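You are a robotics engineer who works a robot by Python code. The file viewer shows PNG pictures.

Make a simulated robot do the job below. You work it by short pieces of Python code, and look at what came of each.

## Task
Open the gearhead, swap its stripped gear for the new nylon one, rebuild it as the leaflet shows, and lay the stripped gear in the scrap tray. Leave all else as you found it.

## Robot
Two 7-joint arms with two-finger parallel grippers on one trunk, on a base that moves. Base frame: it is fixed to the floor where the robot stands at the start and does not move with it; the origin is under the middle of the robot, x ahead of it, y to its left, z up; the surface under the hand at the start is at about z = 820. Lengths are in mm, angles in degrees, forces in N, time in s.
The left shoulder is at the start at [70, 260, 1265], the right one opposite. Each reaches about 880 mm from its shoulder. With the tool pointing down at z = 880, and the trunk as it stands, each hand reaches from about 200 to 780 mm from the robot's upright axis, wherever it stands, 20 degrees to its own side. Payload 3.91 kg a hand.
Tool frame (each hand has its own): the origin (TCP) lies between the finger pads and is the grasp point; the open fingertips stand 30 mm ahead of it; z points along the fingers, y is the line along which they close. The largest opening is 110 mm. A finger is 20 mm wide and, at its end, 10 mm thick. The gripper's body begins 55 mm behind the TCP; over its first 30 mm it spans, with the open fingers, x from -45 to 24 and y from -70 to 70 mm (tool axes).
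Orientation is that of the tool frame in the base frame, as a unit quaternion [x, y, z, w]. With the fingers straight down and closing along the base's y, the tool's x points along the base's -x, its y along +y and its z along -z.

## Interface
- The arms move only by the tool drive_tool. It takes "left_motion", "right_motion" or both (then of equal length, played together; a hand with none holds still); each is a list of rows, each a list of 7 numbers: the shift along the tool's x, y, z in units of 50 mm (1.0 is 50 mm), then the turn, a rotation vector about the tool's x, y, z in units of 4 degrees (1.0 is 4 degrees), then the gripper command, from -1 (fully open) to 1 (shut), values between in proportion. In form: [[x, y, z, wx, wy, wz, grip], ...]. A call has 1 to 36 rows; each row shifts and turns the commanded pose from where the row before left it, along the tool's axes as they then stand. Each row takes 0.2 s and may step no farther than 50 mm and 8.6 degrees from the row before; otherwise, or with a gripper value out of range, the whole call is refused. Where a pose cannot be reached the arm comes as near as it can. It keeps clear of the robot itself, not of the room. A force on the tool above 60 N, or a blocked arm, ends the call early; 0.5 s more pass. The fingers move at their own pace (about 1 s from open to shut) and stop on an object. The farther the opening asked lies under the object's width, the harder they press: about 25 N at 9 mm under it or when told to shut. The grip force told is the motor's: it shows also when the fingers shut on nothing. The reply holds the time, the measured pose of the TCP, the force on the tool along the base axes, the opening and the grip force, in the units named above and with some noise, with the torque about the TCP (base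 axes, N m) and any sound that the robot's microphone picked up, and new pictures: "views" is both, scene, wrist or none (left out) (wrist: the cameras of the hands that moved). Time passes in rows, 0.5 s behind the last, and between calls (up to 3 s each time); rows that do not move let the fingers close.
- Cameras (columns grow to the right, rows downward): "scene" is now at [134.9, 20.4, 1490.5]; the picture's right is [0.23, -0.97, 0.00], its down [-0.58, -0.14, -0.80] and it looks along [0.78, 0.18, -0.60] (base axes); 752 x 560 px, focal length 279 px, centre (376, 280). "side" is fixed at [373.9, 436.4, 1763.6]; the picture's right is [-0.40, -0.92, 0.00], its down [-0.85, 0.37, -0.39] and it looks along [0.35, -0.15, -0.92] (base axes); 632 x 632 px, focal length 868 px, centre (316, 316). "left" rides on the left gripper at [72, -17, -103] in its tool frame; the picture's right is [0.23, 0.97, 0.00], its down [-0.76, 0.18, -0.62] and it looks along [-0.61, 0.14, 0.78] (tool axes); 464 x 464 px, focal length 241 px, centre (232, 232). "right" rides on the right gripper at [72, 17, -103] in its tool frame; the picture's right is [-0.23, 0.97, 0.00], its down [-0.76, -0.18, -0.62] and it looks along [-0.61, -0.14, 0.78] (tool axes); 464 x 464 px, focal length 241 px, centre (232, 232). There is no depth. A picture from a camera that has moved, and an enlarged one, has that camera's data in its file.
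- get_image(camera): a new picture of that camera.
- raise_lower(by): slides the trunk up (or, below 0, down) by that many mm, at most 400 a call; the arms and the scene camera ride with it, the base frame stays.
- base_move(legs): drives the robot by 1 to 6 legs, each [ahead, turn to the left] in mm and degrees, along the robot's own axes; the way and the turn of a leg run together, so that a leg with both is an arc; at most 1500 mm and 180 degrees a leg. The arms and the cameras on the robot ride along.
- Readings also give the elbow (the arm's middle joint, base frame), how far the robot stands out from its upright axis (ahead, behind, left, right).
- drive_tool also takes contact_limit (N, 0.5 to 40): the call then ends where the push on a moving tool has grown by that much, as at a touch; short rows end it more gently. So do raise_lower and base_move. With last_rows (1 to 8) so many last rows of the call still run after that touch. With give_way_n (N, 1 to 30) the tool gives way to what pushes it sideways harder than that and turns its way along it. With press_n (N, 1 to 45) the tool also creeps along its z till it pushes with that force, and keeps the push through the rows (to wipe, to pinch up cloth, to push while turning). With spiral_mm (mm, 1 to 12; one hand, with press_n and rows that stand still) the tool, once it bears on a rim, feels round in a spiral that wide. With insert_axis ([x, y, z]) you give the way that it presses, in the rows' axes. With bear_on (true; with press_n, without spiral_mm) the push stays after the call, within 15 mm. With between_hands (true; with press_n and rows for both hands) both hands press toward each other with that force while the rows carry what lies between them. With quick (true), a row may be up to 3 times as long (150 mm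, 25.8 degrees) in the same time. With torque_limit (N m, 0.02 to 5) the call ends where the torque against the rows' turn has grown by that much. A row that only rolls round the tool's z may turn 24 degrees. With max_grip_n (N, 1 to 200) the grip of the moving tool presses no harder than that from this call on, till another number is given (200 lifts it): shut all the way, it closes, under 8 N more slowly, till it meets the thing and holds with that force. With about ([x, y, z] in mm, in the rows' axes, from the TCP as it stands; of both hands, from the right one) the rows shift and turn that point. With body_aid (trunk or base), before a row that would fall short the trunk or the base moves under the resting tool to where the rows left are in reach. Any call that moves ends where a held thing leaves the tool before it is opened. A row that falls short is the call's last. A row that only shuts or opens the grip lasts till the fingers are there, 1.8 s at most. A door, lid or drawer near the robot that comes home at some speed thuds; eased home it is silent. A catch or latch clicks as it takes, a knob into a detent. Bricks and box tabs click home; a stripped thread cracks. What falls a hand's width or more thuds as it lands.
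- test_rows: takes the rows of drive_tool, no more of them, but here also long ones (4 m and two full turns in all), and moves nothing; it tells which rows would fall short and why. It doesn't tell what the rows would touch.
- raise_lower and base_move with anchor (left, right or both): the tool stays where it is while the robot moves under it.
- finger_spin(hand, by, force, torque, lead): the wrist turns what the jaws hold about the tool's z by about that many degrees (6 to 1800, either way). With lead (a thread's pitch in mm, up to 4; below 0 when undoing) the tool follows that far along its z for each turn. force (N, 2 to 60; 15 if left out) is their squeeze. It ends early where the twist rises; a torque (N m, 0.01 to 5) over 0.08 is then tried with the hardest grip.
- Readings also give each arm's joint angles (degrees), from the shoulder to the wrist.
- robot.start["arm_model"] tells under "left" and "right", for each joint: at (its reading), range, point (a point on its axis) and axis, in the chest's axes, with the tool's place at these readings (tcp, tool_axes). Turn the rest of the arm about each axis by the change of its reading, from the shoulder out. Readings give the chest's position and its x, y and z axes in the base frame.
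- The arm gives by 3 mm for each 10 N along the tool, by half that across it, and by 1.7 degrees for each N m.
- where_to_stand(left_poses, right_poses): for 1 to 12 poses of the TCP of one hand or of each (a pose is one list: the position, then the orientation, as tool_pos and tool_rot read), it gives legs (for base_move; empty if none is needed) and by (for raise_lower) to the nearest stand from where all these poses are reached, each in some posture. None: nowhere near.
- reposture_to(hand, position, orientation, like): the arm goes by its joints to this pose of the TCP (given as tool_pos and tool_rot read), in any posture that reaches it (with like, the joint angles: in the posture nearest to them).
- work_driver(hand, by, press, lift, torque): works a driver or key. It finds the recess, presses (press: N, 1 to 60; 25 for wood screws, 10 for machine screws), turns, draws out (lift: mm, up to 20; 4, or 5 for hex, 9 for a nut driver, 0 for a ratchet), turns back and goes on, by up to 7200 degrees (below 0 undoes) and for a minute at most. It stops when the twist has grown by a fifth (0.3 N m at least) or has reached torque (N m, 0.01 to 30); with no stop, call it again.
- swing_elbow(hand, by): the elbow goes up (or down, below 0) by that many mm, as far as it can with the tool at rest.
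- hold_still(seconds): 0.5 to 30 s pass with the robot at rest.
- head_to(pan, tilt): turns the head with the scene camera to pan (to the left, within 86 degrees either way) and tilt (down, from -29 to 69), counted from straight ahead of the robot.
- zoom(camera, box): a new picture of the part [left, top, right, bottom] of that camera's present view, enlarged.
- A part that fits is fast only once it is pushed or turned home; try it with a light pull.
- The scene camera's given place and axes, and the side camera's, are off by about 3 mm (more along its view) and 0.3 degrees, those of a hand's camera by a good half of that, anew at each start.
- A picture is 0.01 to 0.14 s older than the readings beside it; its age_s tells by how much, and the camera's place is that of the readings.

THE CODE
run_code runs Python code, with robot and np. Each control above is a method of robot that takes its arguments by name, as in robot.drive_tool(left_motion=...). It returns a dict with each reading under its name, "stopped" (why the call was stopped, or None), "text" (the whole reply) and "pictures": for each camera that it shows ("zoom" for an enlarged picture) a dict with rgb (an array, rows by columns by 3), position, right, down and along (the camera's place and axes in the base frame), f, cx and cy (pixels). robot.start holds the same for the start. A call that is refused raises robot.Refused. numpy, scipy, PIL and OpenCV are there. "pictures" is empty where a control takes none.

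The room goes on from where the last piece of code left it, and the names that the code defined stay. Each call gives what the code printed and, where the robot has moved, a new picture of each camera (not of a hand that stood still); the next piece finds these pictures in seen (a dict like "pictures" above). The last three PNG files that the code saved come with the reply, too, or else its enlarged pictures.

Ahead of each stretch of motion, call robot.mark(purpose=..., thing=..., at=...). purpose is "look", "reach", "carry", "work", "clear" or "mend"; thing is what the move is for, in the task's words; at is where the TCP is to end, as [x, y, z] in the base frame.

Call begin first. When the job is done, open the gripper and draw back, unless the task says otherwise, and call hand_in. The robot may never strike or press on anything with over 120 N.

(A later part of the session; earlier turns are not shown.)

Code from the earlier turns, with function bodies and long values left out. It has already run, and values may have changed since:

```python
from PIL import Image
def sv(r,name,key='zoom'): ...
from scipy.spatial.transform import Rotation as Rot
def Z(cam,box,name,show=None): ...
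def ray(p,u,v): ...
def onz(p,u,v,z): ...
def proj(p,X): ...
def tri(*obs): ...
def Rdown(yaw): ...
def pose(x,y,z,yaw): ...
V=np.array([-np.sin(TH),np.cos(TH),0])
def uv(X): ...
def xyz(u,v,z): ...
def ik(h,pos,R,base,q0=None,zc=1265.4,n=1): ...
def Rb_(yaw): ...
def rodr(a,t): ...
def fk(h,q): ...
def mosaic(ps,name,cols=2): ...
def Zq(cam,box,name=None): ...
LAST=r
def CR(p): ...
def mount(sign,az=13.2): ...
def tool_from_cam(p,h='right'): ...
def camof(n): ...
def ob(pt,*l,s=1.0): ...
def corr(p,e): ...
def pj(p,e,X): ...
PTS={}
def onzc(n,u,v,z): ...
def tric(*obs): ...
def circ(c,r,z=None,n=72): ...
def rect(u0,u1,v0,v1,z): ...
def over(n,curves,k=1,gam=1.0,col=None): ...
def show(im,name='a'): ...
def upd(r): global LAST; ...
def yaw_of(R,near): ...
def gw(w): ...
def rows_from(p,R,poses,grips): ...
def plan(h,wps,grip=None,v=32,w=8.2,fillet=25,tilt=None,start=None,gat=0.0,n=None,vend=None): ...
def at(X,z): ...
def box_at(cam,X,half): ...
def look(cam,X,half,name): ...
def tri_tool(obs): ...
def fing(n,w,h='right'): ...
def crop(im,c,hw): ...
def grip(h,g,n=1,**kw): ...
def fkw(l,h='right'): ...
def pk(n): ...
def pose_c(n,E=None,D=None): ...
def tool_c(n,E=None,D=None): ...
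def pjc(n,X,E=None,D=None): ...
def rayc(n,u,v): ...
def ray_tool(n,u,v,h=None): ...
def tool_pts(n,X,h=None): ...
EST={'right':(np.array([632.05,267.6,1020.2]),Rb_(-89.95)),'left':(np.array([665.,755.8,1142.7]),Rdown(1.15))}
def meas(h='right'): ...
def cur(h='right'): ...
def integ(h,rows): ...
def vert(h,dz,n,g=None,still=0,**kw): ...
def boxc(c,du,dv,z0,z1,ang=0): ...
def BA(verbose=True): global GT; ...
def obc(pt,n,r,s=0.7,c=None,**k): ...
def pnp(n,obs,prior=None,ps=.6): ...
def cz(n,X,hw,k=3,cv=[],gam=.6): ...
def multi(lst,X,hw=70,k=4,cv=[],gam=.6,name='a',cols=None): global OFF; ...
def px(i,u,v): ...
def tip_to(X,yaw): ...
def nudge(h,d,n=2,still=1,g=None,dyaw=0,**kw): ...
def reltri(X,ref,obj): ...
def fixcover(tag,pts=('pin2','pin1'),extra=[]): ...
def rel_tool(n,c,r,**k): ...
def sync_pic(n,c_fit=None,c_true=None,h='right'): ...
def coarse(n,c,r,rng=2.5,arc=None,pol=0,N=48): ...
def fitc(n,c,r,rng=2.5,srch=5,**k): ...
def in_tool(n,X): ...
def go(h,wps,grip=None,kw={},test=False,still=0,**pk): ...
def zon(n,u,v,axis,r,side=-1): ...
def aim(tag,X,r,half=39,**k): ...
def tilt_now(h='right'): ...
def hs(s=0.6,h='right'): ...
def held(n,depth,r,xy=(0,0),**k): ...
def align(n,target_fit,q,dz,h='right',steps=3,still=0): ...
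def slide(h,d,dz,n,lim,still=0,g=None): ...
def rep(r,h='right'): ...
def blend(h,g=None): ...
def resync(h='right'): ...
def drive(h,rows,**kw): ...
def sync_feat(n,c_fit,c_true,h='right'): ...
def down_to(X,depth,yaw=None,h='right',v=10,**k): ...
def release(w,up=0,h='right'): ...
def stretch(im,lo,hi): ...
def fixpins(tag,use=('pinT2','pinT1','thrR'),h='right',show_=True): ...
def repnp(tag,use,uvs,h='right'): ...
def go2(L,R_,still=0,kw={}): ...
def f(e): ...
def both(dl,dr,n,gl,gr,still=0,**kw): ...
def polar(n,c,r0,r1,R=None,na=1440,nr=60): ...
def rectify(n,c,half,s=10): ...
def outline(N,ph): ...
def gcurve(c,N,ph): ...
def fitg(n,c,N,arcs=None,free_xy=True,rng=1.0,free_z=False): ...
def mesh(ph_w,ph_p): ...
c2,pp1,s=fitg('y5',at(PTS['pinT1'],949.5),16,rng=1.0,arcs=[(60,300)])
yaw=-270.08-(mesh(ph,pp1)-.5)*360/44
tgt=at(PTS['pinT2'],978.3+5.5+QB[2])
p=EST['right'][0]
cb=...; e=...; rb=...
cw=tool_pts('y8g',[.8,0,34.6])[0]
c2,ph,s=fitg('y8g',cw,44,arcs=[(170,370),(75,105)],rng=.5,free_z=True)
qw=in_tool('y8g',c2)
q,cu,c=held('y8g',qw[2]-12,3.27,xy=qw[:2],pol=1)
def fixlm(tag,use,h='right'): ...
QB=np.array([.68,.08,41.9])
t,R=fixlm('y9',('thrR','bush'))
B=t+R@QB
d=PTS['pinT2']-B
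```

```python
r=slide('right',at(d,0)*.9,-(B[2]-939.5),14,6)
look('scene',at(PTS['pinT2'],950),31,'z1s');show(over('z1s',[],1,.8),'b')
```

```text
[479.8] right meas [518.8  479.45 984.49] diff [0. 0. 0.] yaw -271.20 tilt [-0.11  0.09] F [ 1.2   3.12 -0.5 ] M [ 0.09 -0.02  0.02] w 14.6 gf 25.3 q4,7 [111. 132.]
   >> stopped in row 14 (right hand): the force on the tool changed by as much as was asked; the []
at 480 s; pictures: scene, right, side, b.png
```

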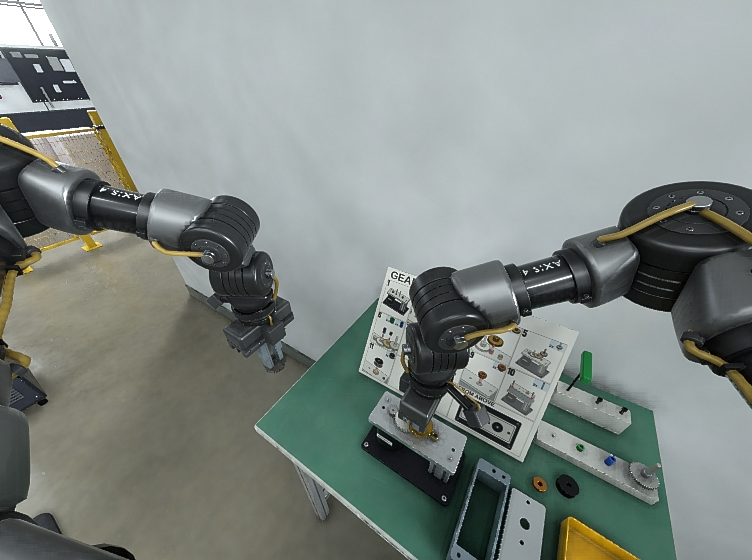

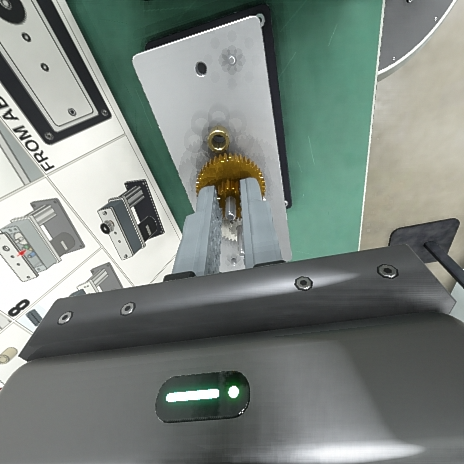

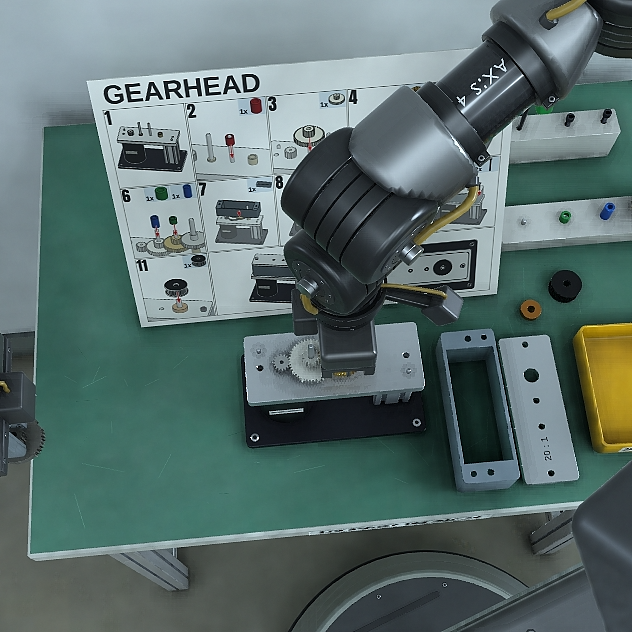

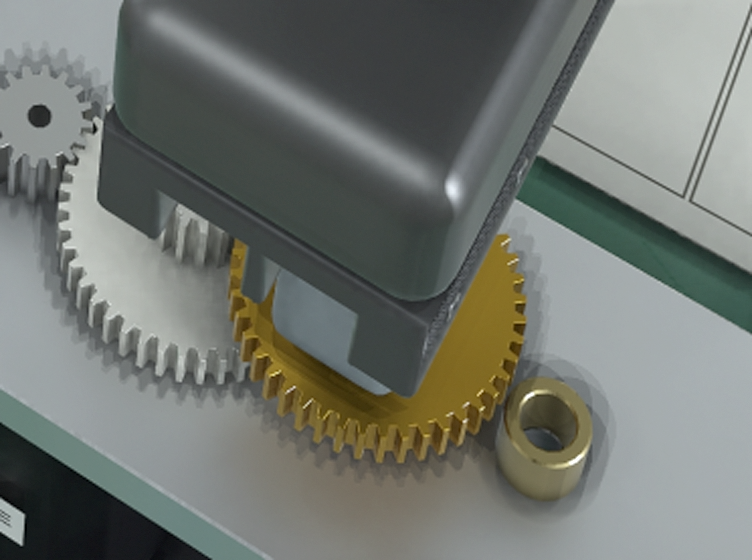

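```python
robot.mark(purpose='clear',thing='brass gear',at=list(map(float,at(PTS['pinT2'],1022))))
release(28)
OG=xyz(703.56,86.46,907.8)
robot.mark(purpose='reach',thing='output gear and shaft',at=list(map(float,OG)))
p=EST['right'][0]
r=go('right',[(at(p,1028),-271),(xyz(600,240,1010),-270),(at(OG,980),-270),(at(OG,946),-270)],fillet=[14,60,25],still=3)
look('side',at(PTS['pinT2'],950),53,'z2')
c1,pw2,s=fitg('z2',at(PTS['pinT2'],949.5),44,rng=1.0);print('wheel',uv(c1),pw2,s)
c2,pp2,s=fitg('z2',at(PTS['pinT2'],961.5),16,rng=1.0,arcs=[(50,310)]);print('pinion',uv(c2),pp2,s)
show(over('z2',[gcurve(c1,44,pw2),gcurve(c2,16,pp2)],2,.9),'a')
look('right',at(OG,890),80,'z3');show(over('z3',[circ(at(OG,908),4)],2,.9),'b')
```

```text
[480.5] right meas [518.7  478.29 984.73] diff [-0.1  -1.16  0.24] yaw -271.26 tilt [-0.04  0.13] F [-0.19 -0.38 -0.1 ] M [ 0.01 -0.01  0.01] w 27.7 gf 0.0 q4,7 [111. 132.]
[484.8] right meas [700.16  85.22 946.19] diff [-0.68 -0.25  0.04] yaw -270.22 tilt [-0.09 -0.04] F [-0.1  -0.66  0.4 ] M [-0.01  0.01 -0.01] w 27.7 gf 0.1 q4,7 [110.  68.]
wheel [518.22 479.17 949.5 ] 2.7121515167444414 1.0924834810427873
pinion [518.21 479.15 961.5 ] 21.051697340492424 1.3561411556479908
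at 485 s; pictures: scene, right, side, a.png, b.png
```

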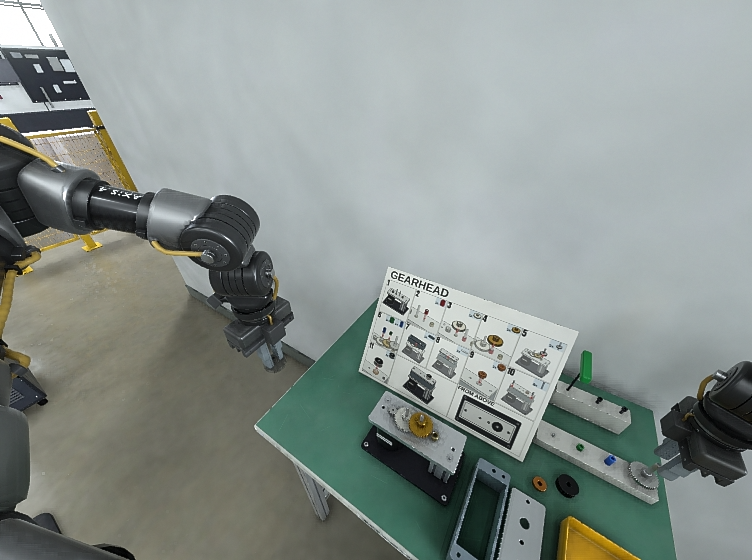

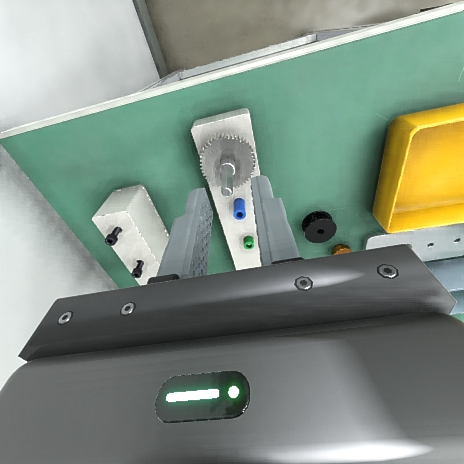

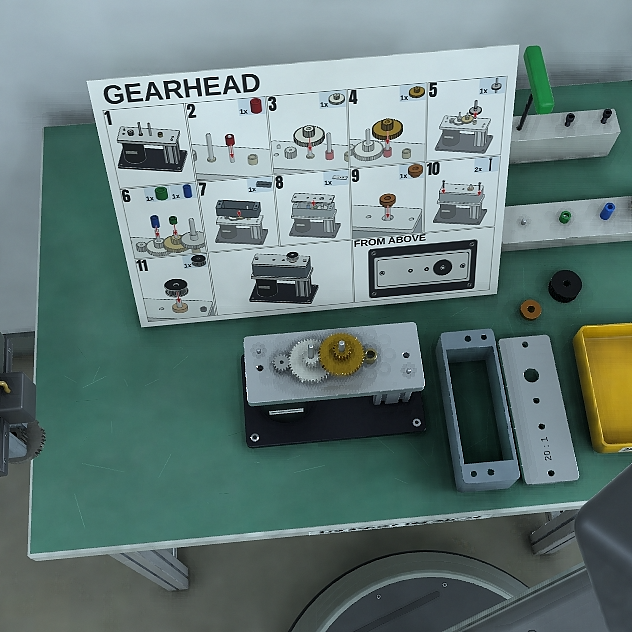

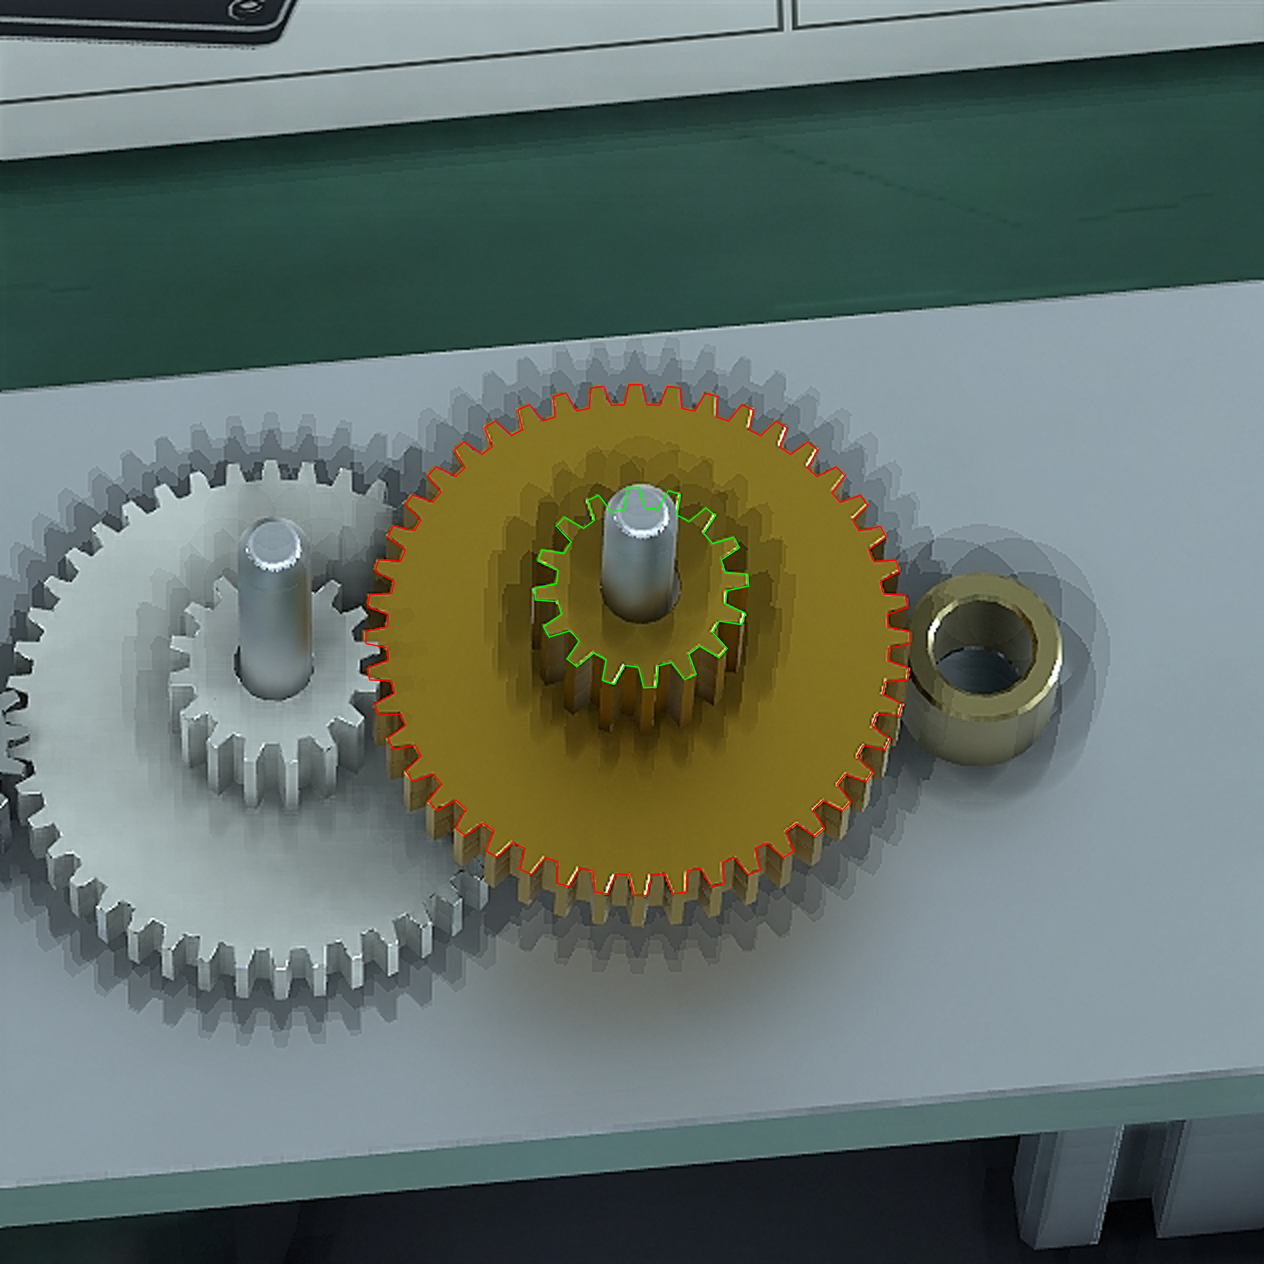

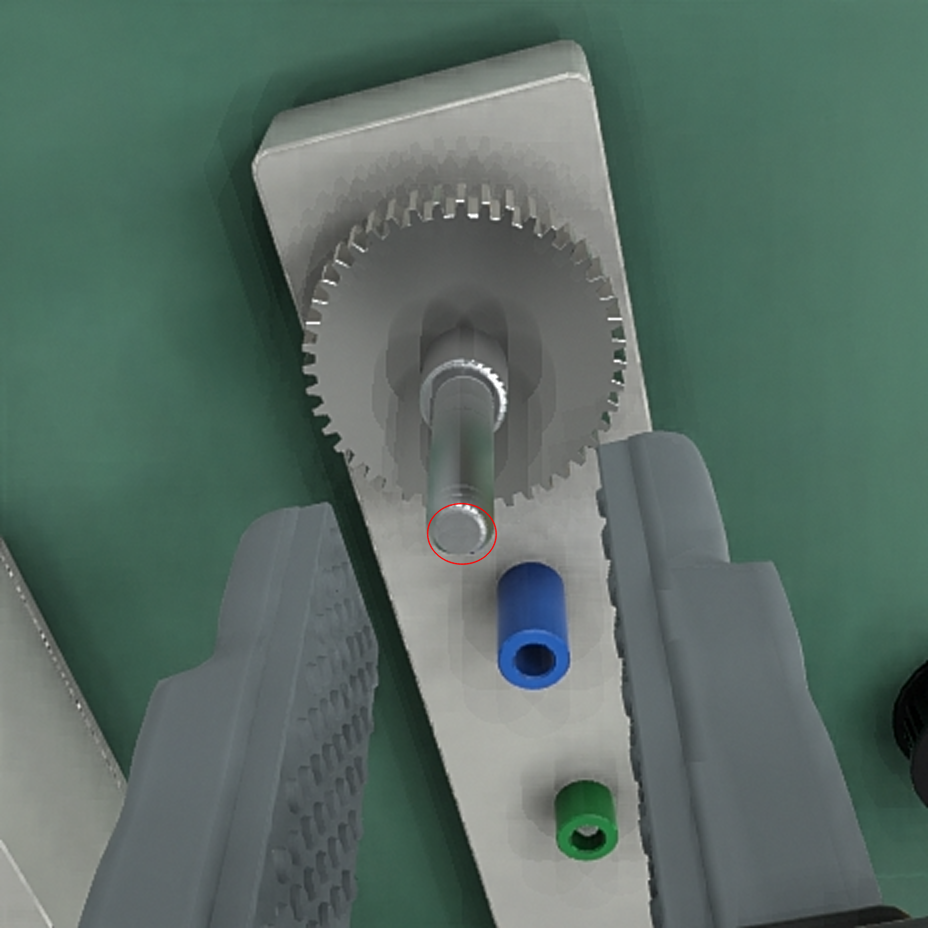

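```python
look('right',at(OG,861),40,'z4');look('right',at(OG,908),39,'z5')
cw,ph3,s=fitg('z4',at(OG,861),44,rng=1.5,free_z=True,arcs=[(120,420)]);print(uv(cw),ph3,s,mesh(ph3,pp2))
ct,rt,e=fitc('z5',at(OG,908),2.7,rng=2);print(uv(ct),rt,e)
mosaic([over('z4',[gcurve(cw,44,ph3)],2,.9),over('z5',[circ(ct,rt)],2,.9)],'a.png')
print(in_tool('z4',cw),in_tool('z5',ct))
```

```text
[703.55  85.32 862.53] 3.9080519046721367 1.0202391504505757 0.4132817812595917
[703.68  86.36 908.  ] 3.0131755093975086 0.06806445547364381
[-1.32 -2.83 84.44] [-2.26 -3.04 38.97]
at 485 s; pictures: a.png
```

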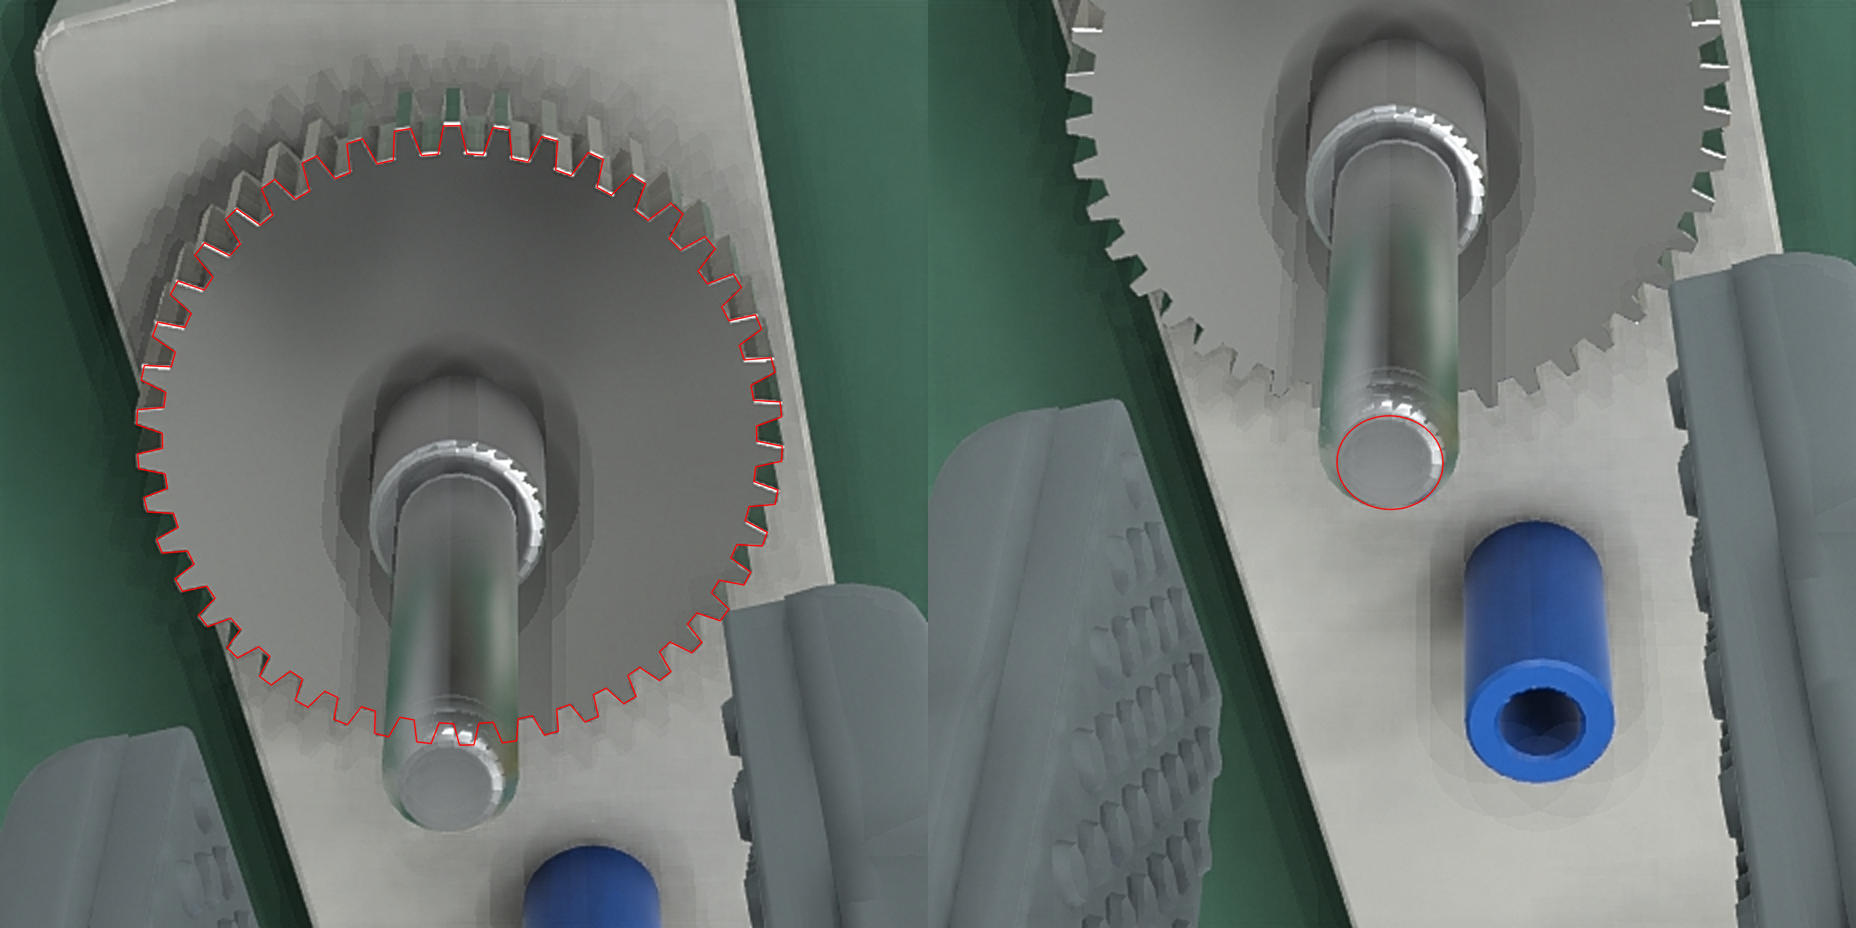

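```python
r=align('z4',cw,[0,0,84.44],-37.6,steps=5)
r=grip('right',1.0)
look('right',at(OG,862),60,'z6')
cw,ph3,s=fitg('z6',tool_pts('z6',[0,0,47])[0],44,rng=1.5,free_z=True,arcs=[(170,370)]);qw=in_tool('z6',cw);print(qw,ph3,s,mesh(ph3,pp2),yaw_of(Rot.from_matrix(tool_c('z6')[1]),-268))
ct,rt,e=fitc('z6',tool_pts('z6',[qw[0],qw[1],qw[2]-47.2])[0],2.9,rng=2);print(in_tool('z6',ct),rt,e)
show(over('z6',[gcurve(cw,44,ph3),circ(ct,rt)],2,.9),'a')
```

```text
align uv [  2.84   1.31 -37.6 ]
[486.3] right meas [703.5   87.13 909.08] diff [-0.18  0.35  0.54] yaw -270.25 tilt [-0.09 -0.03] F [-0.23 -0.6  -0.5 ] M [-0.03 -0.02  0.01] w 27.7 gf 0.1 q4,7 [107.  66.]
[487.1] right meas [703.66  87.08 908.68] diff [-0.01  0.31  0.14] yaw -270.26 tilt [-0.09 -0.02] F [0.07 0.44 0.2 ] M [0.01 0.01 0.01] w 7.6 gf 25.2 q4,7 [107.  66.]
[ 0.76 -0.01 46.29] 3.2917056546345975 1.1176465063684502 0.3379505729216703 -270.29687710180895
[ 1.11 -0.05 -0.91] 2.9889565826731626 0.04748368758515786
at 487 s; pictures: scene, right, side, a.png
```

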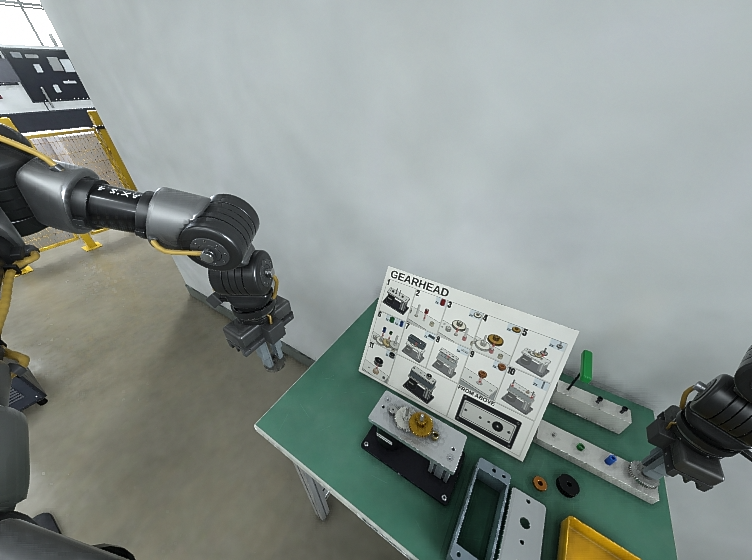

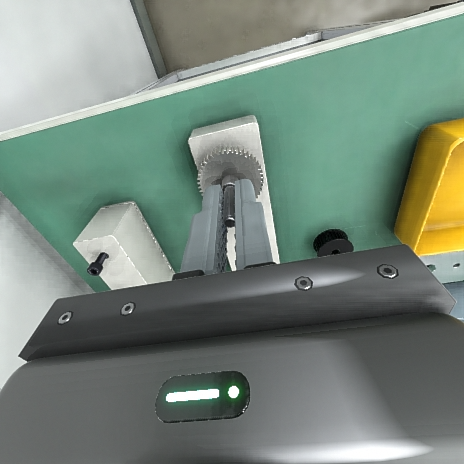

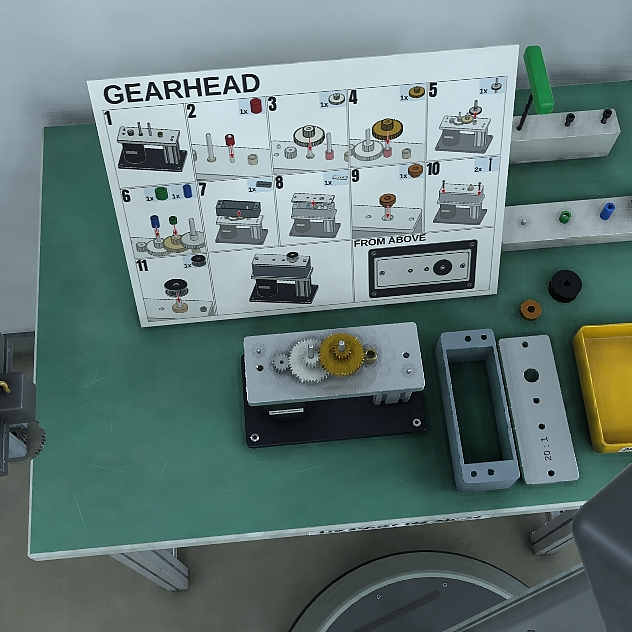

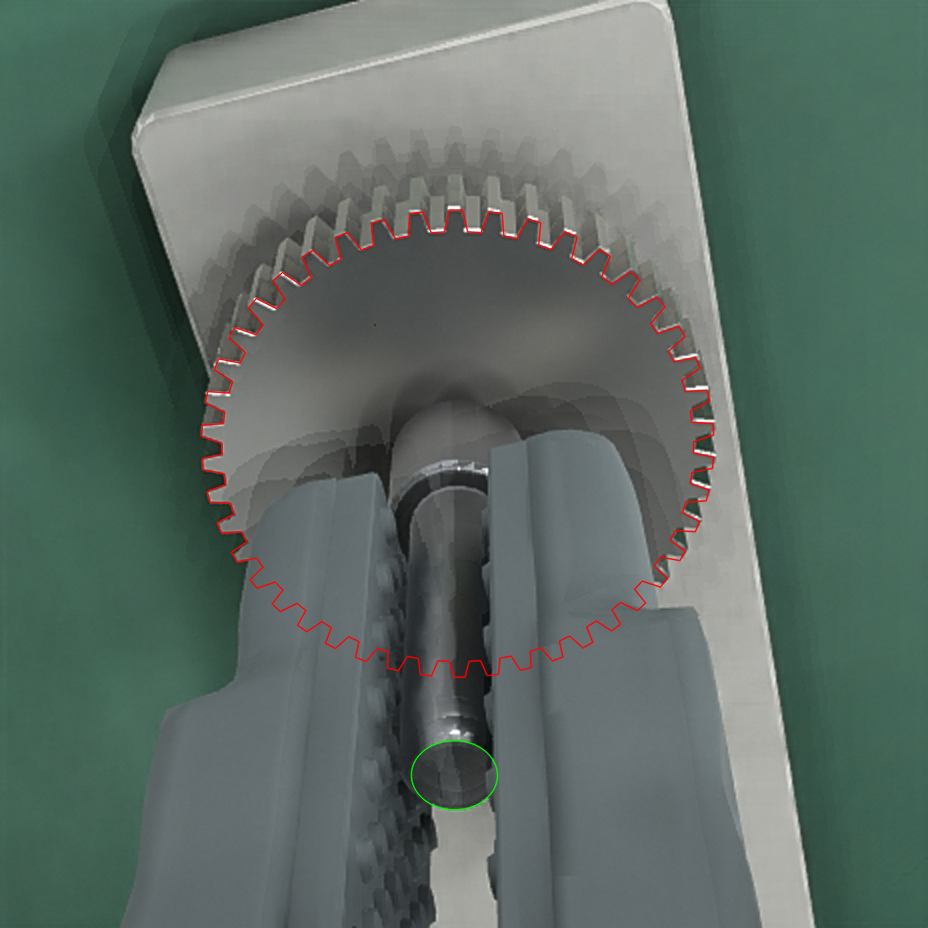

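```python
yaw=-270.3+(.5-mesh(ph3,pp2))*360/44;print(yaw)
tgt=xyz(517.8,448.5,1038)
robot.mark(purpose='carry',thing='output gear and shaft',at=list(map(float,tgt)))
r=vert('right',26,4,contact_limit=12)
assert not r['stopped']
p=EST['right'][0]
r=go('right',[(at(p,985),-270),(xyz(600,230,1045),-269.5),(xyz(522,380,1050),yaw),(tgt,yaw)],fillet=[25,60,40],still=3)
t,R=fixlm('z7',('thrR',))
look('right',tool_pts('z7thrR',[0,0,40])[0],60,'z8')
cw,ph3,s=fitg('z8',tool_pts('z8',[.7,0,46.3])[0],44,rng=1.,free_z=True,arcs=[(170,370)]);qw=in_tool('z8',cw);print(qw,ph3,s,mesh(ph3,pp2),uv(cw))
show(over('z8',[gcurve(cw,44,ph3)],2,.9),'a')
look('scene',at(PTS['bush'],955),31,'z8s');look('side',at(PTS['bush'],950),53,'z8d')
E_=tool_pts('z8',[.45,0,85.5])[0];print(uv(E_))
Image.fromarray(np.hstack([np.pad(over('z8s',[circ(E_,4),circ(PTS['bush'],6.75)],1,.8),((0,72),(0,0),(0,0))),over('z8d',[circ(E_,4),circ(PTS['bush'],6.75)],1,.8)])).save('b.png')
```

```text
-268.9741410511773
[488.7] right meas [704.15  87.64 934.93] diff [0.47 0.86 0.38] yaw -270.17 tilt [-0.14 -0.06] F [ 0.19  0.38 -1.  ] M [-0.03 -0.02 -0.01] w 7.6 gf 25.0 q4,7 [109.  67.]
[492.9] right meas [ 520.27  449.45 1038.65] diff [0.49 0.19 0.13] yaw -269.30 tilt [-0.05 -0.05] F [ 0.34 -0.73 -1.3 ] M [-0.02 -0.04 -0.01] w 7.6 gf 24.9 q4,7 [118. 133.]
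  thrR [-0.07 -0.99  0.  ] e 0.03
pnp d [ 0.25  0.69  0.66  0.03 -0.01  0.  ] res [0.  0.1] tool uv [ 520.07  449.7  1038.6 ]
[ 0.72 -0.09 46.31] 4.237342556456598 0.9627453558186315 0.45352841647768827 [520.21 449.   992.29]
[520.14 449.28 953.1 ]
at 493 s; pictures: scene, right, side, c.png, a.png, b.png
```

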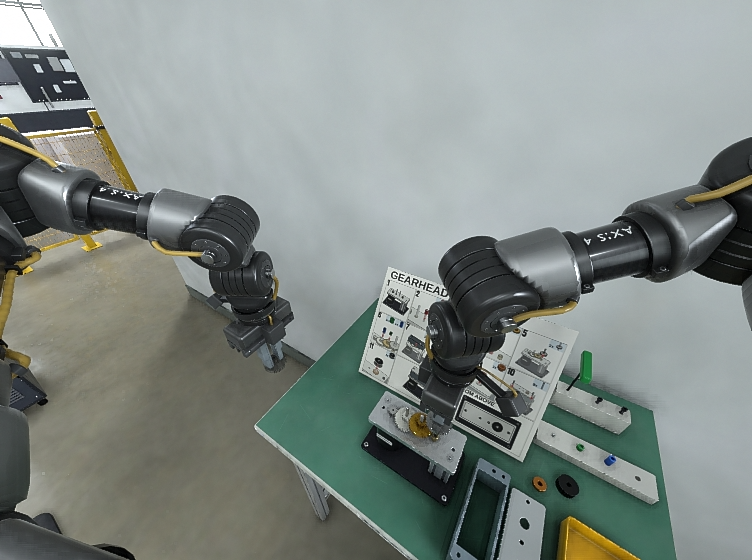

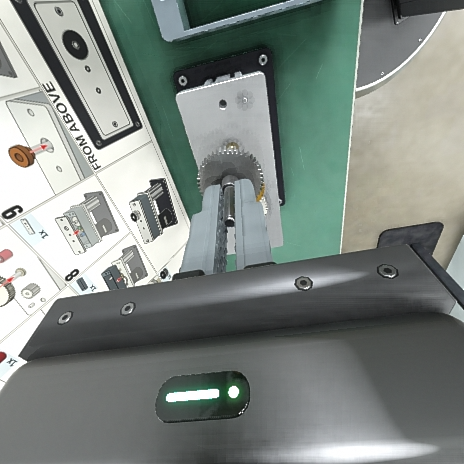

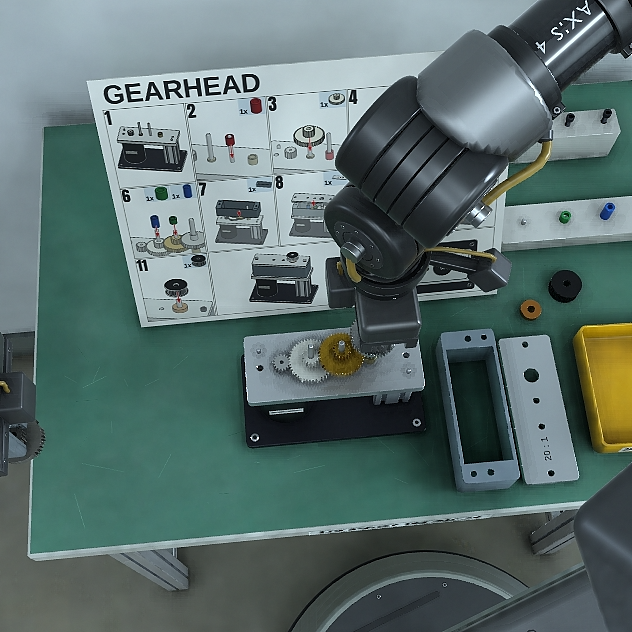

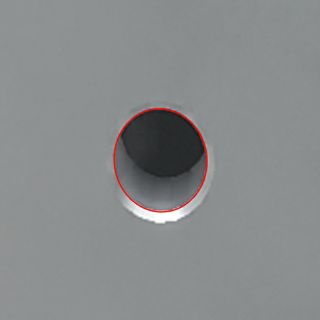

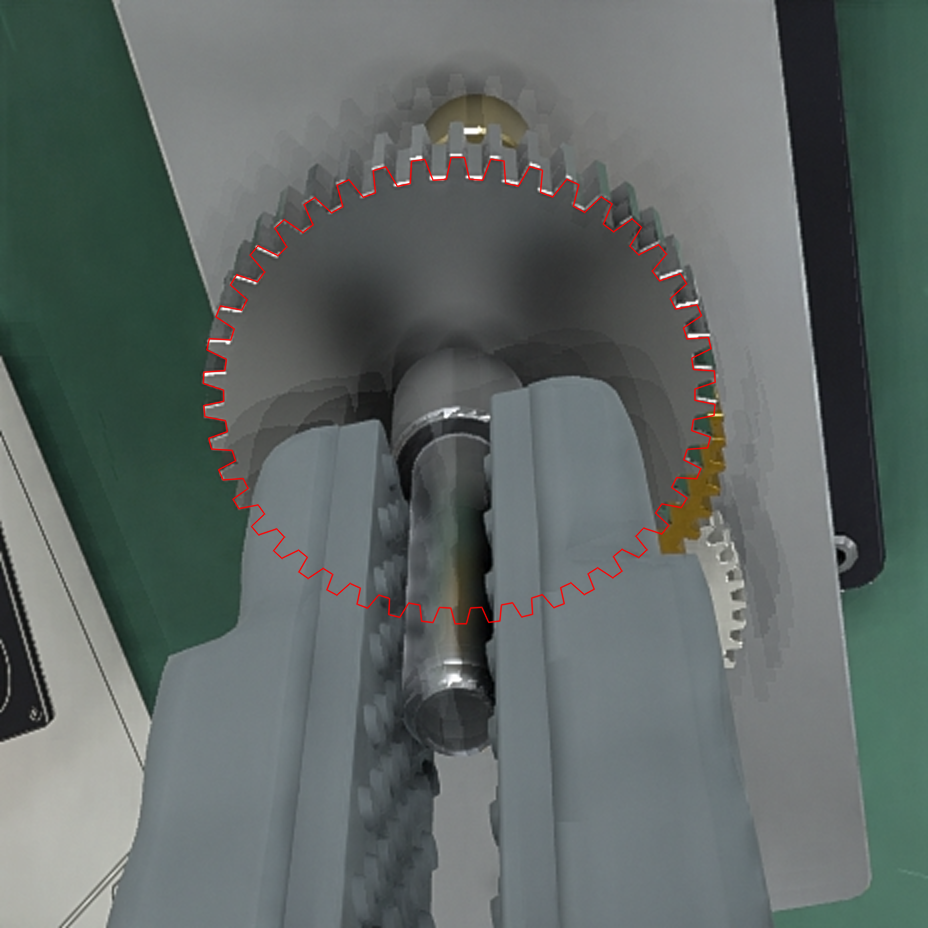

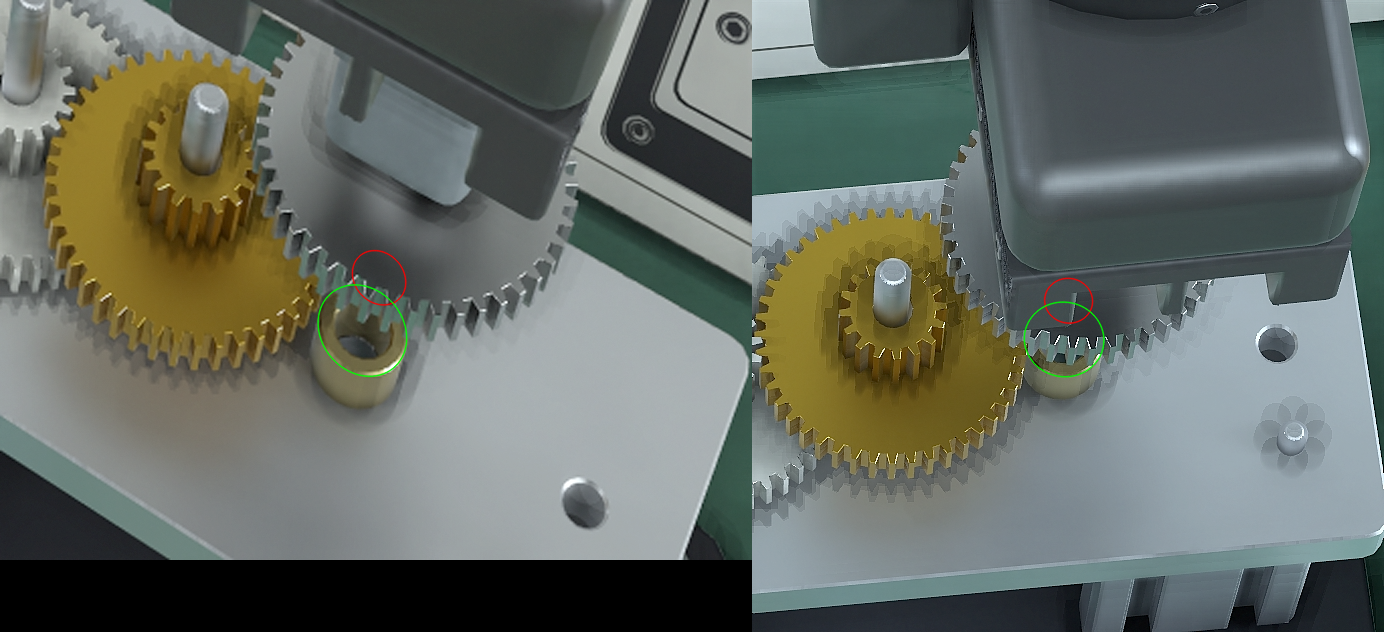

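```python
QE=np.array([.5,-.05,85.5])
robot.mark(purpose='carry',thing='output shaft into its bush',at=list(map(float,at(PTS['bush'],1007))))
r=nudge('right',xyz(-1.5,.1,-11.8),n=4,still=2,dyaw=.35)
t,R=fixlm('a1',('thrR',));B=t+R@QE;d=PTS['bush']-B;print(uv(B),uv(d))
look('right',tool_pts('a1thrR',[0,0,40])[0],60,'a2')
cw,ph3,s=fitg('a2',tool_pts('a2',[.7,0,46.3])[0],44,rng=.5,arcs=[(170,370)]);qw=in_tool('a2',cw);print(qw,ph3,s,mesh(ph3,pp2),uv(cw))
```

```text
[494.1] right meas [ 519.88  448.7  1026.87] diff [ 1.31 -1.09  0.07] yaw -268.92 tilt [-0.05 -0.01] F [ 0.47 -0.16 -2.3 ] M [ 0.01 -0.02 -0.01] w 7.6 gf 25.4 q4,7 [118. 133.]
  thrR [ 1.24 -0.86  0.  ] e 0.00
pnp d [-0.88  1.02  0.42  0.03  0.02  0.01] res [0.1 0. ] tool uv [ 519.19  449.14 1026.79]
[519.18 448.62 941.29] [-0.55  0.81 -2.69]
[ 0.72 -0.07 46.3 ] 4.60425472549741 0.9373003024651507 0.4983732371382352 [519.24 448.41 980.49]
at 494 s; pictures: scene, right, side, c.png
```

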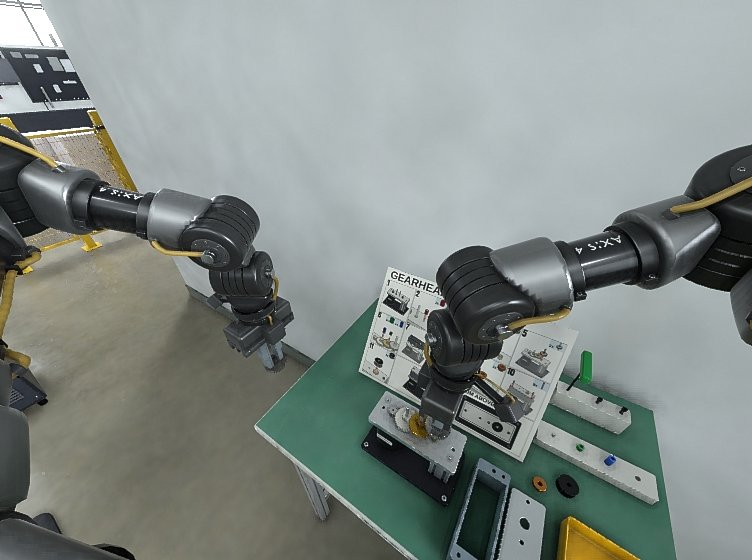

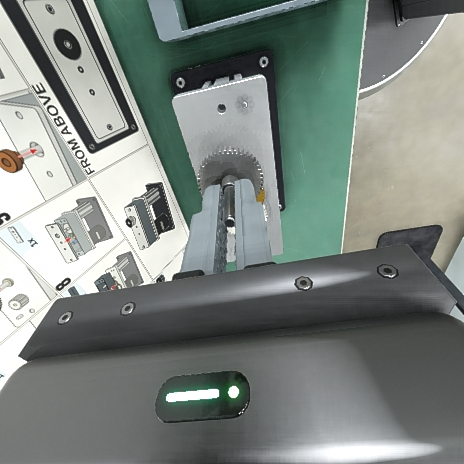

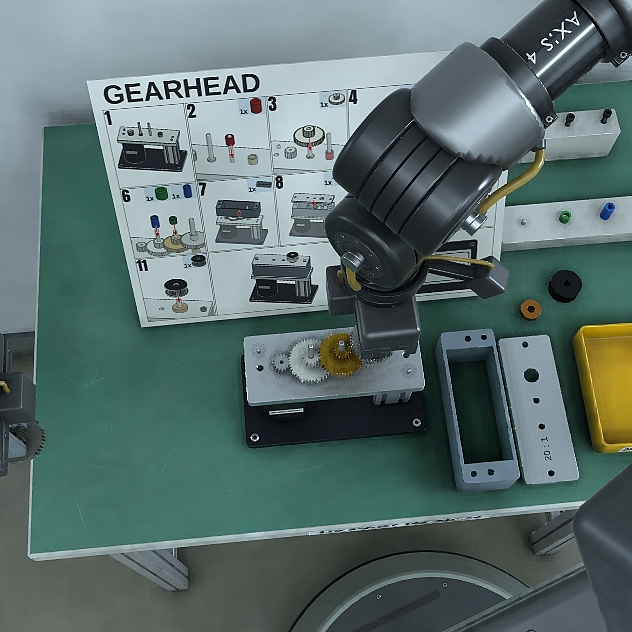

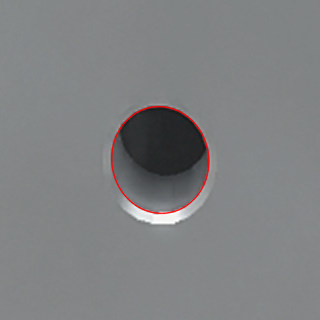

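```python
r=slide('right',at(d,0),-23,11,6)
look('scene',at(PTS['bush'],960),31,'a3s');show(over('a3s',[],1,.8),'b')
```

```text
[497.1] right meas [ 518.69  451.18 1006.46] diff [0. 0. 0.] yaw -268.82 tilt [-0.04 -0.06] F [0.16 0.16 0.9 ] M [-0.01  0.01  0.01] w 7.6 gf 25.4 q4,7 [117. 132.]
   >> stopped in row 11 (right hand): the force on the tool changed by as much as was asked; the []
at 497 s; pictures: scene, right, side, b.png
```

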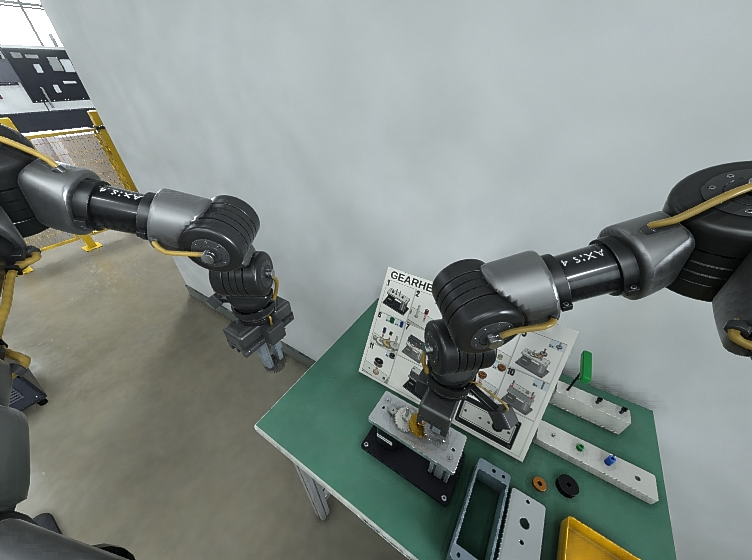

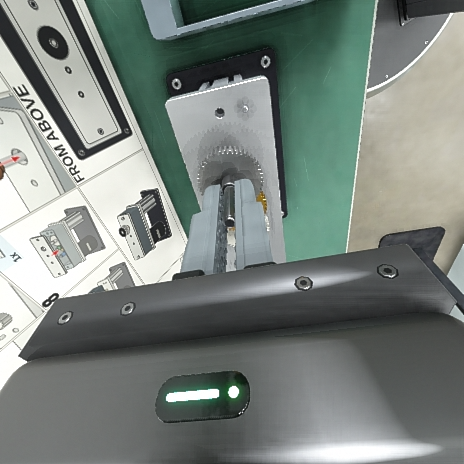

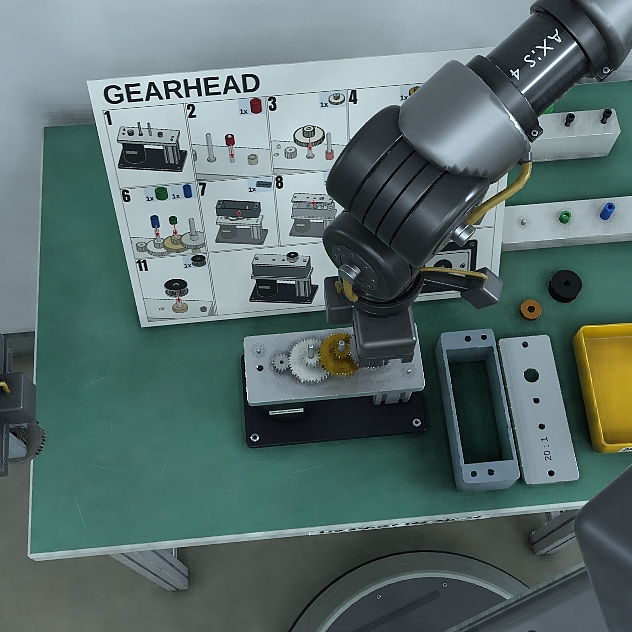

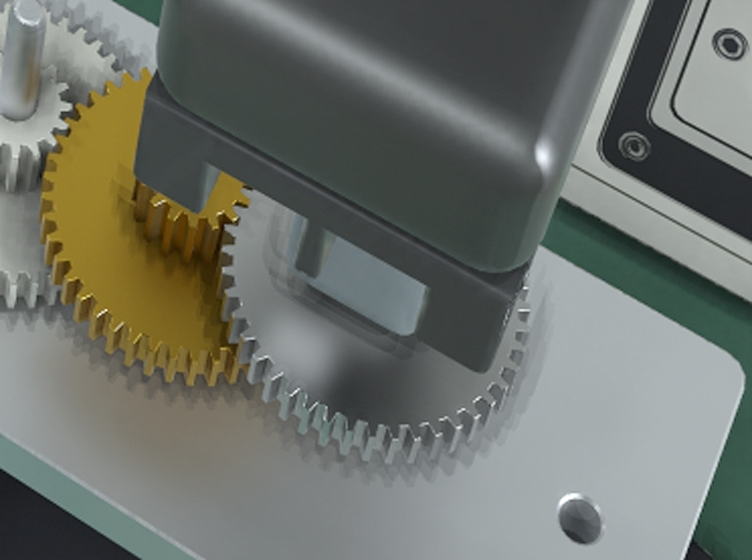

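```python
robot.mark(purpose='clear',thing='output gear and shaft',at=list(map(float,at(PTS['bush'],1052))))
release(24)
BS=at(PTS['peg3'],876.2)
robot.mark(purpose='reach',thing='blue spacer',at=list(map(float,BS)))
p=EST['right'][0];off=xyz(2.5,1,0)
r=go('right',[(at(p,1058),-269),(xyz(610,260,1020),-270),(at(BS+off,945),-270),(at(BS+off,900),-270)],fillet=[14,60,25],still=3)
look('side',at(PTS['pinT2'],955)-V*5,70,'a4');show(over('a4',[],2,.9),'a')
c,r_,e=aim('a5',at(BS,862.7),5.3,rng=4);show(over('a5',[circ(c,r_)],2,.9),'b')
```

```text
[497.6] right meas [ 518.92  451.44 1006.3 ] diff [ 0.23  0.26 -0.16] yaw -268.83 tilt [-0.05 -0.06] F [ 0.32  0.95 -0.5 ] M [0.01 0.   0.  ] w 24.5 gf 0.1 q4,7 [117. 132.]
[501.7] right meas [703.8  135.81 899.22] diff [-0.47 -0.4  -0.16] yaw -270.09 tilt [-0.03  0.04] F [-0.1  -0.03 -0.3 ] M [-0.02 -0.01  0.01] w 24.5 gf 0.1 q4,7 [106.  72.]
a5 fit-model uv [-0.62  1.09  0.  ] r 5.74 e 0.07 in tool [-2.61  0.33 37.34]
at 502 s; pictures: scene, right, side, a.png, b.png
```

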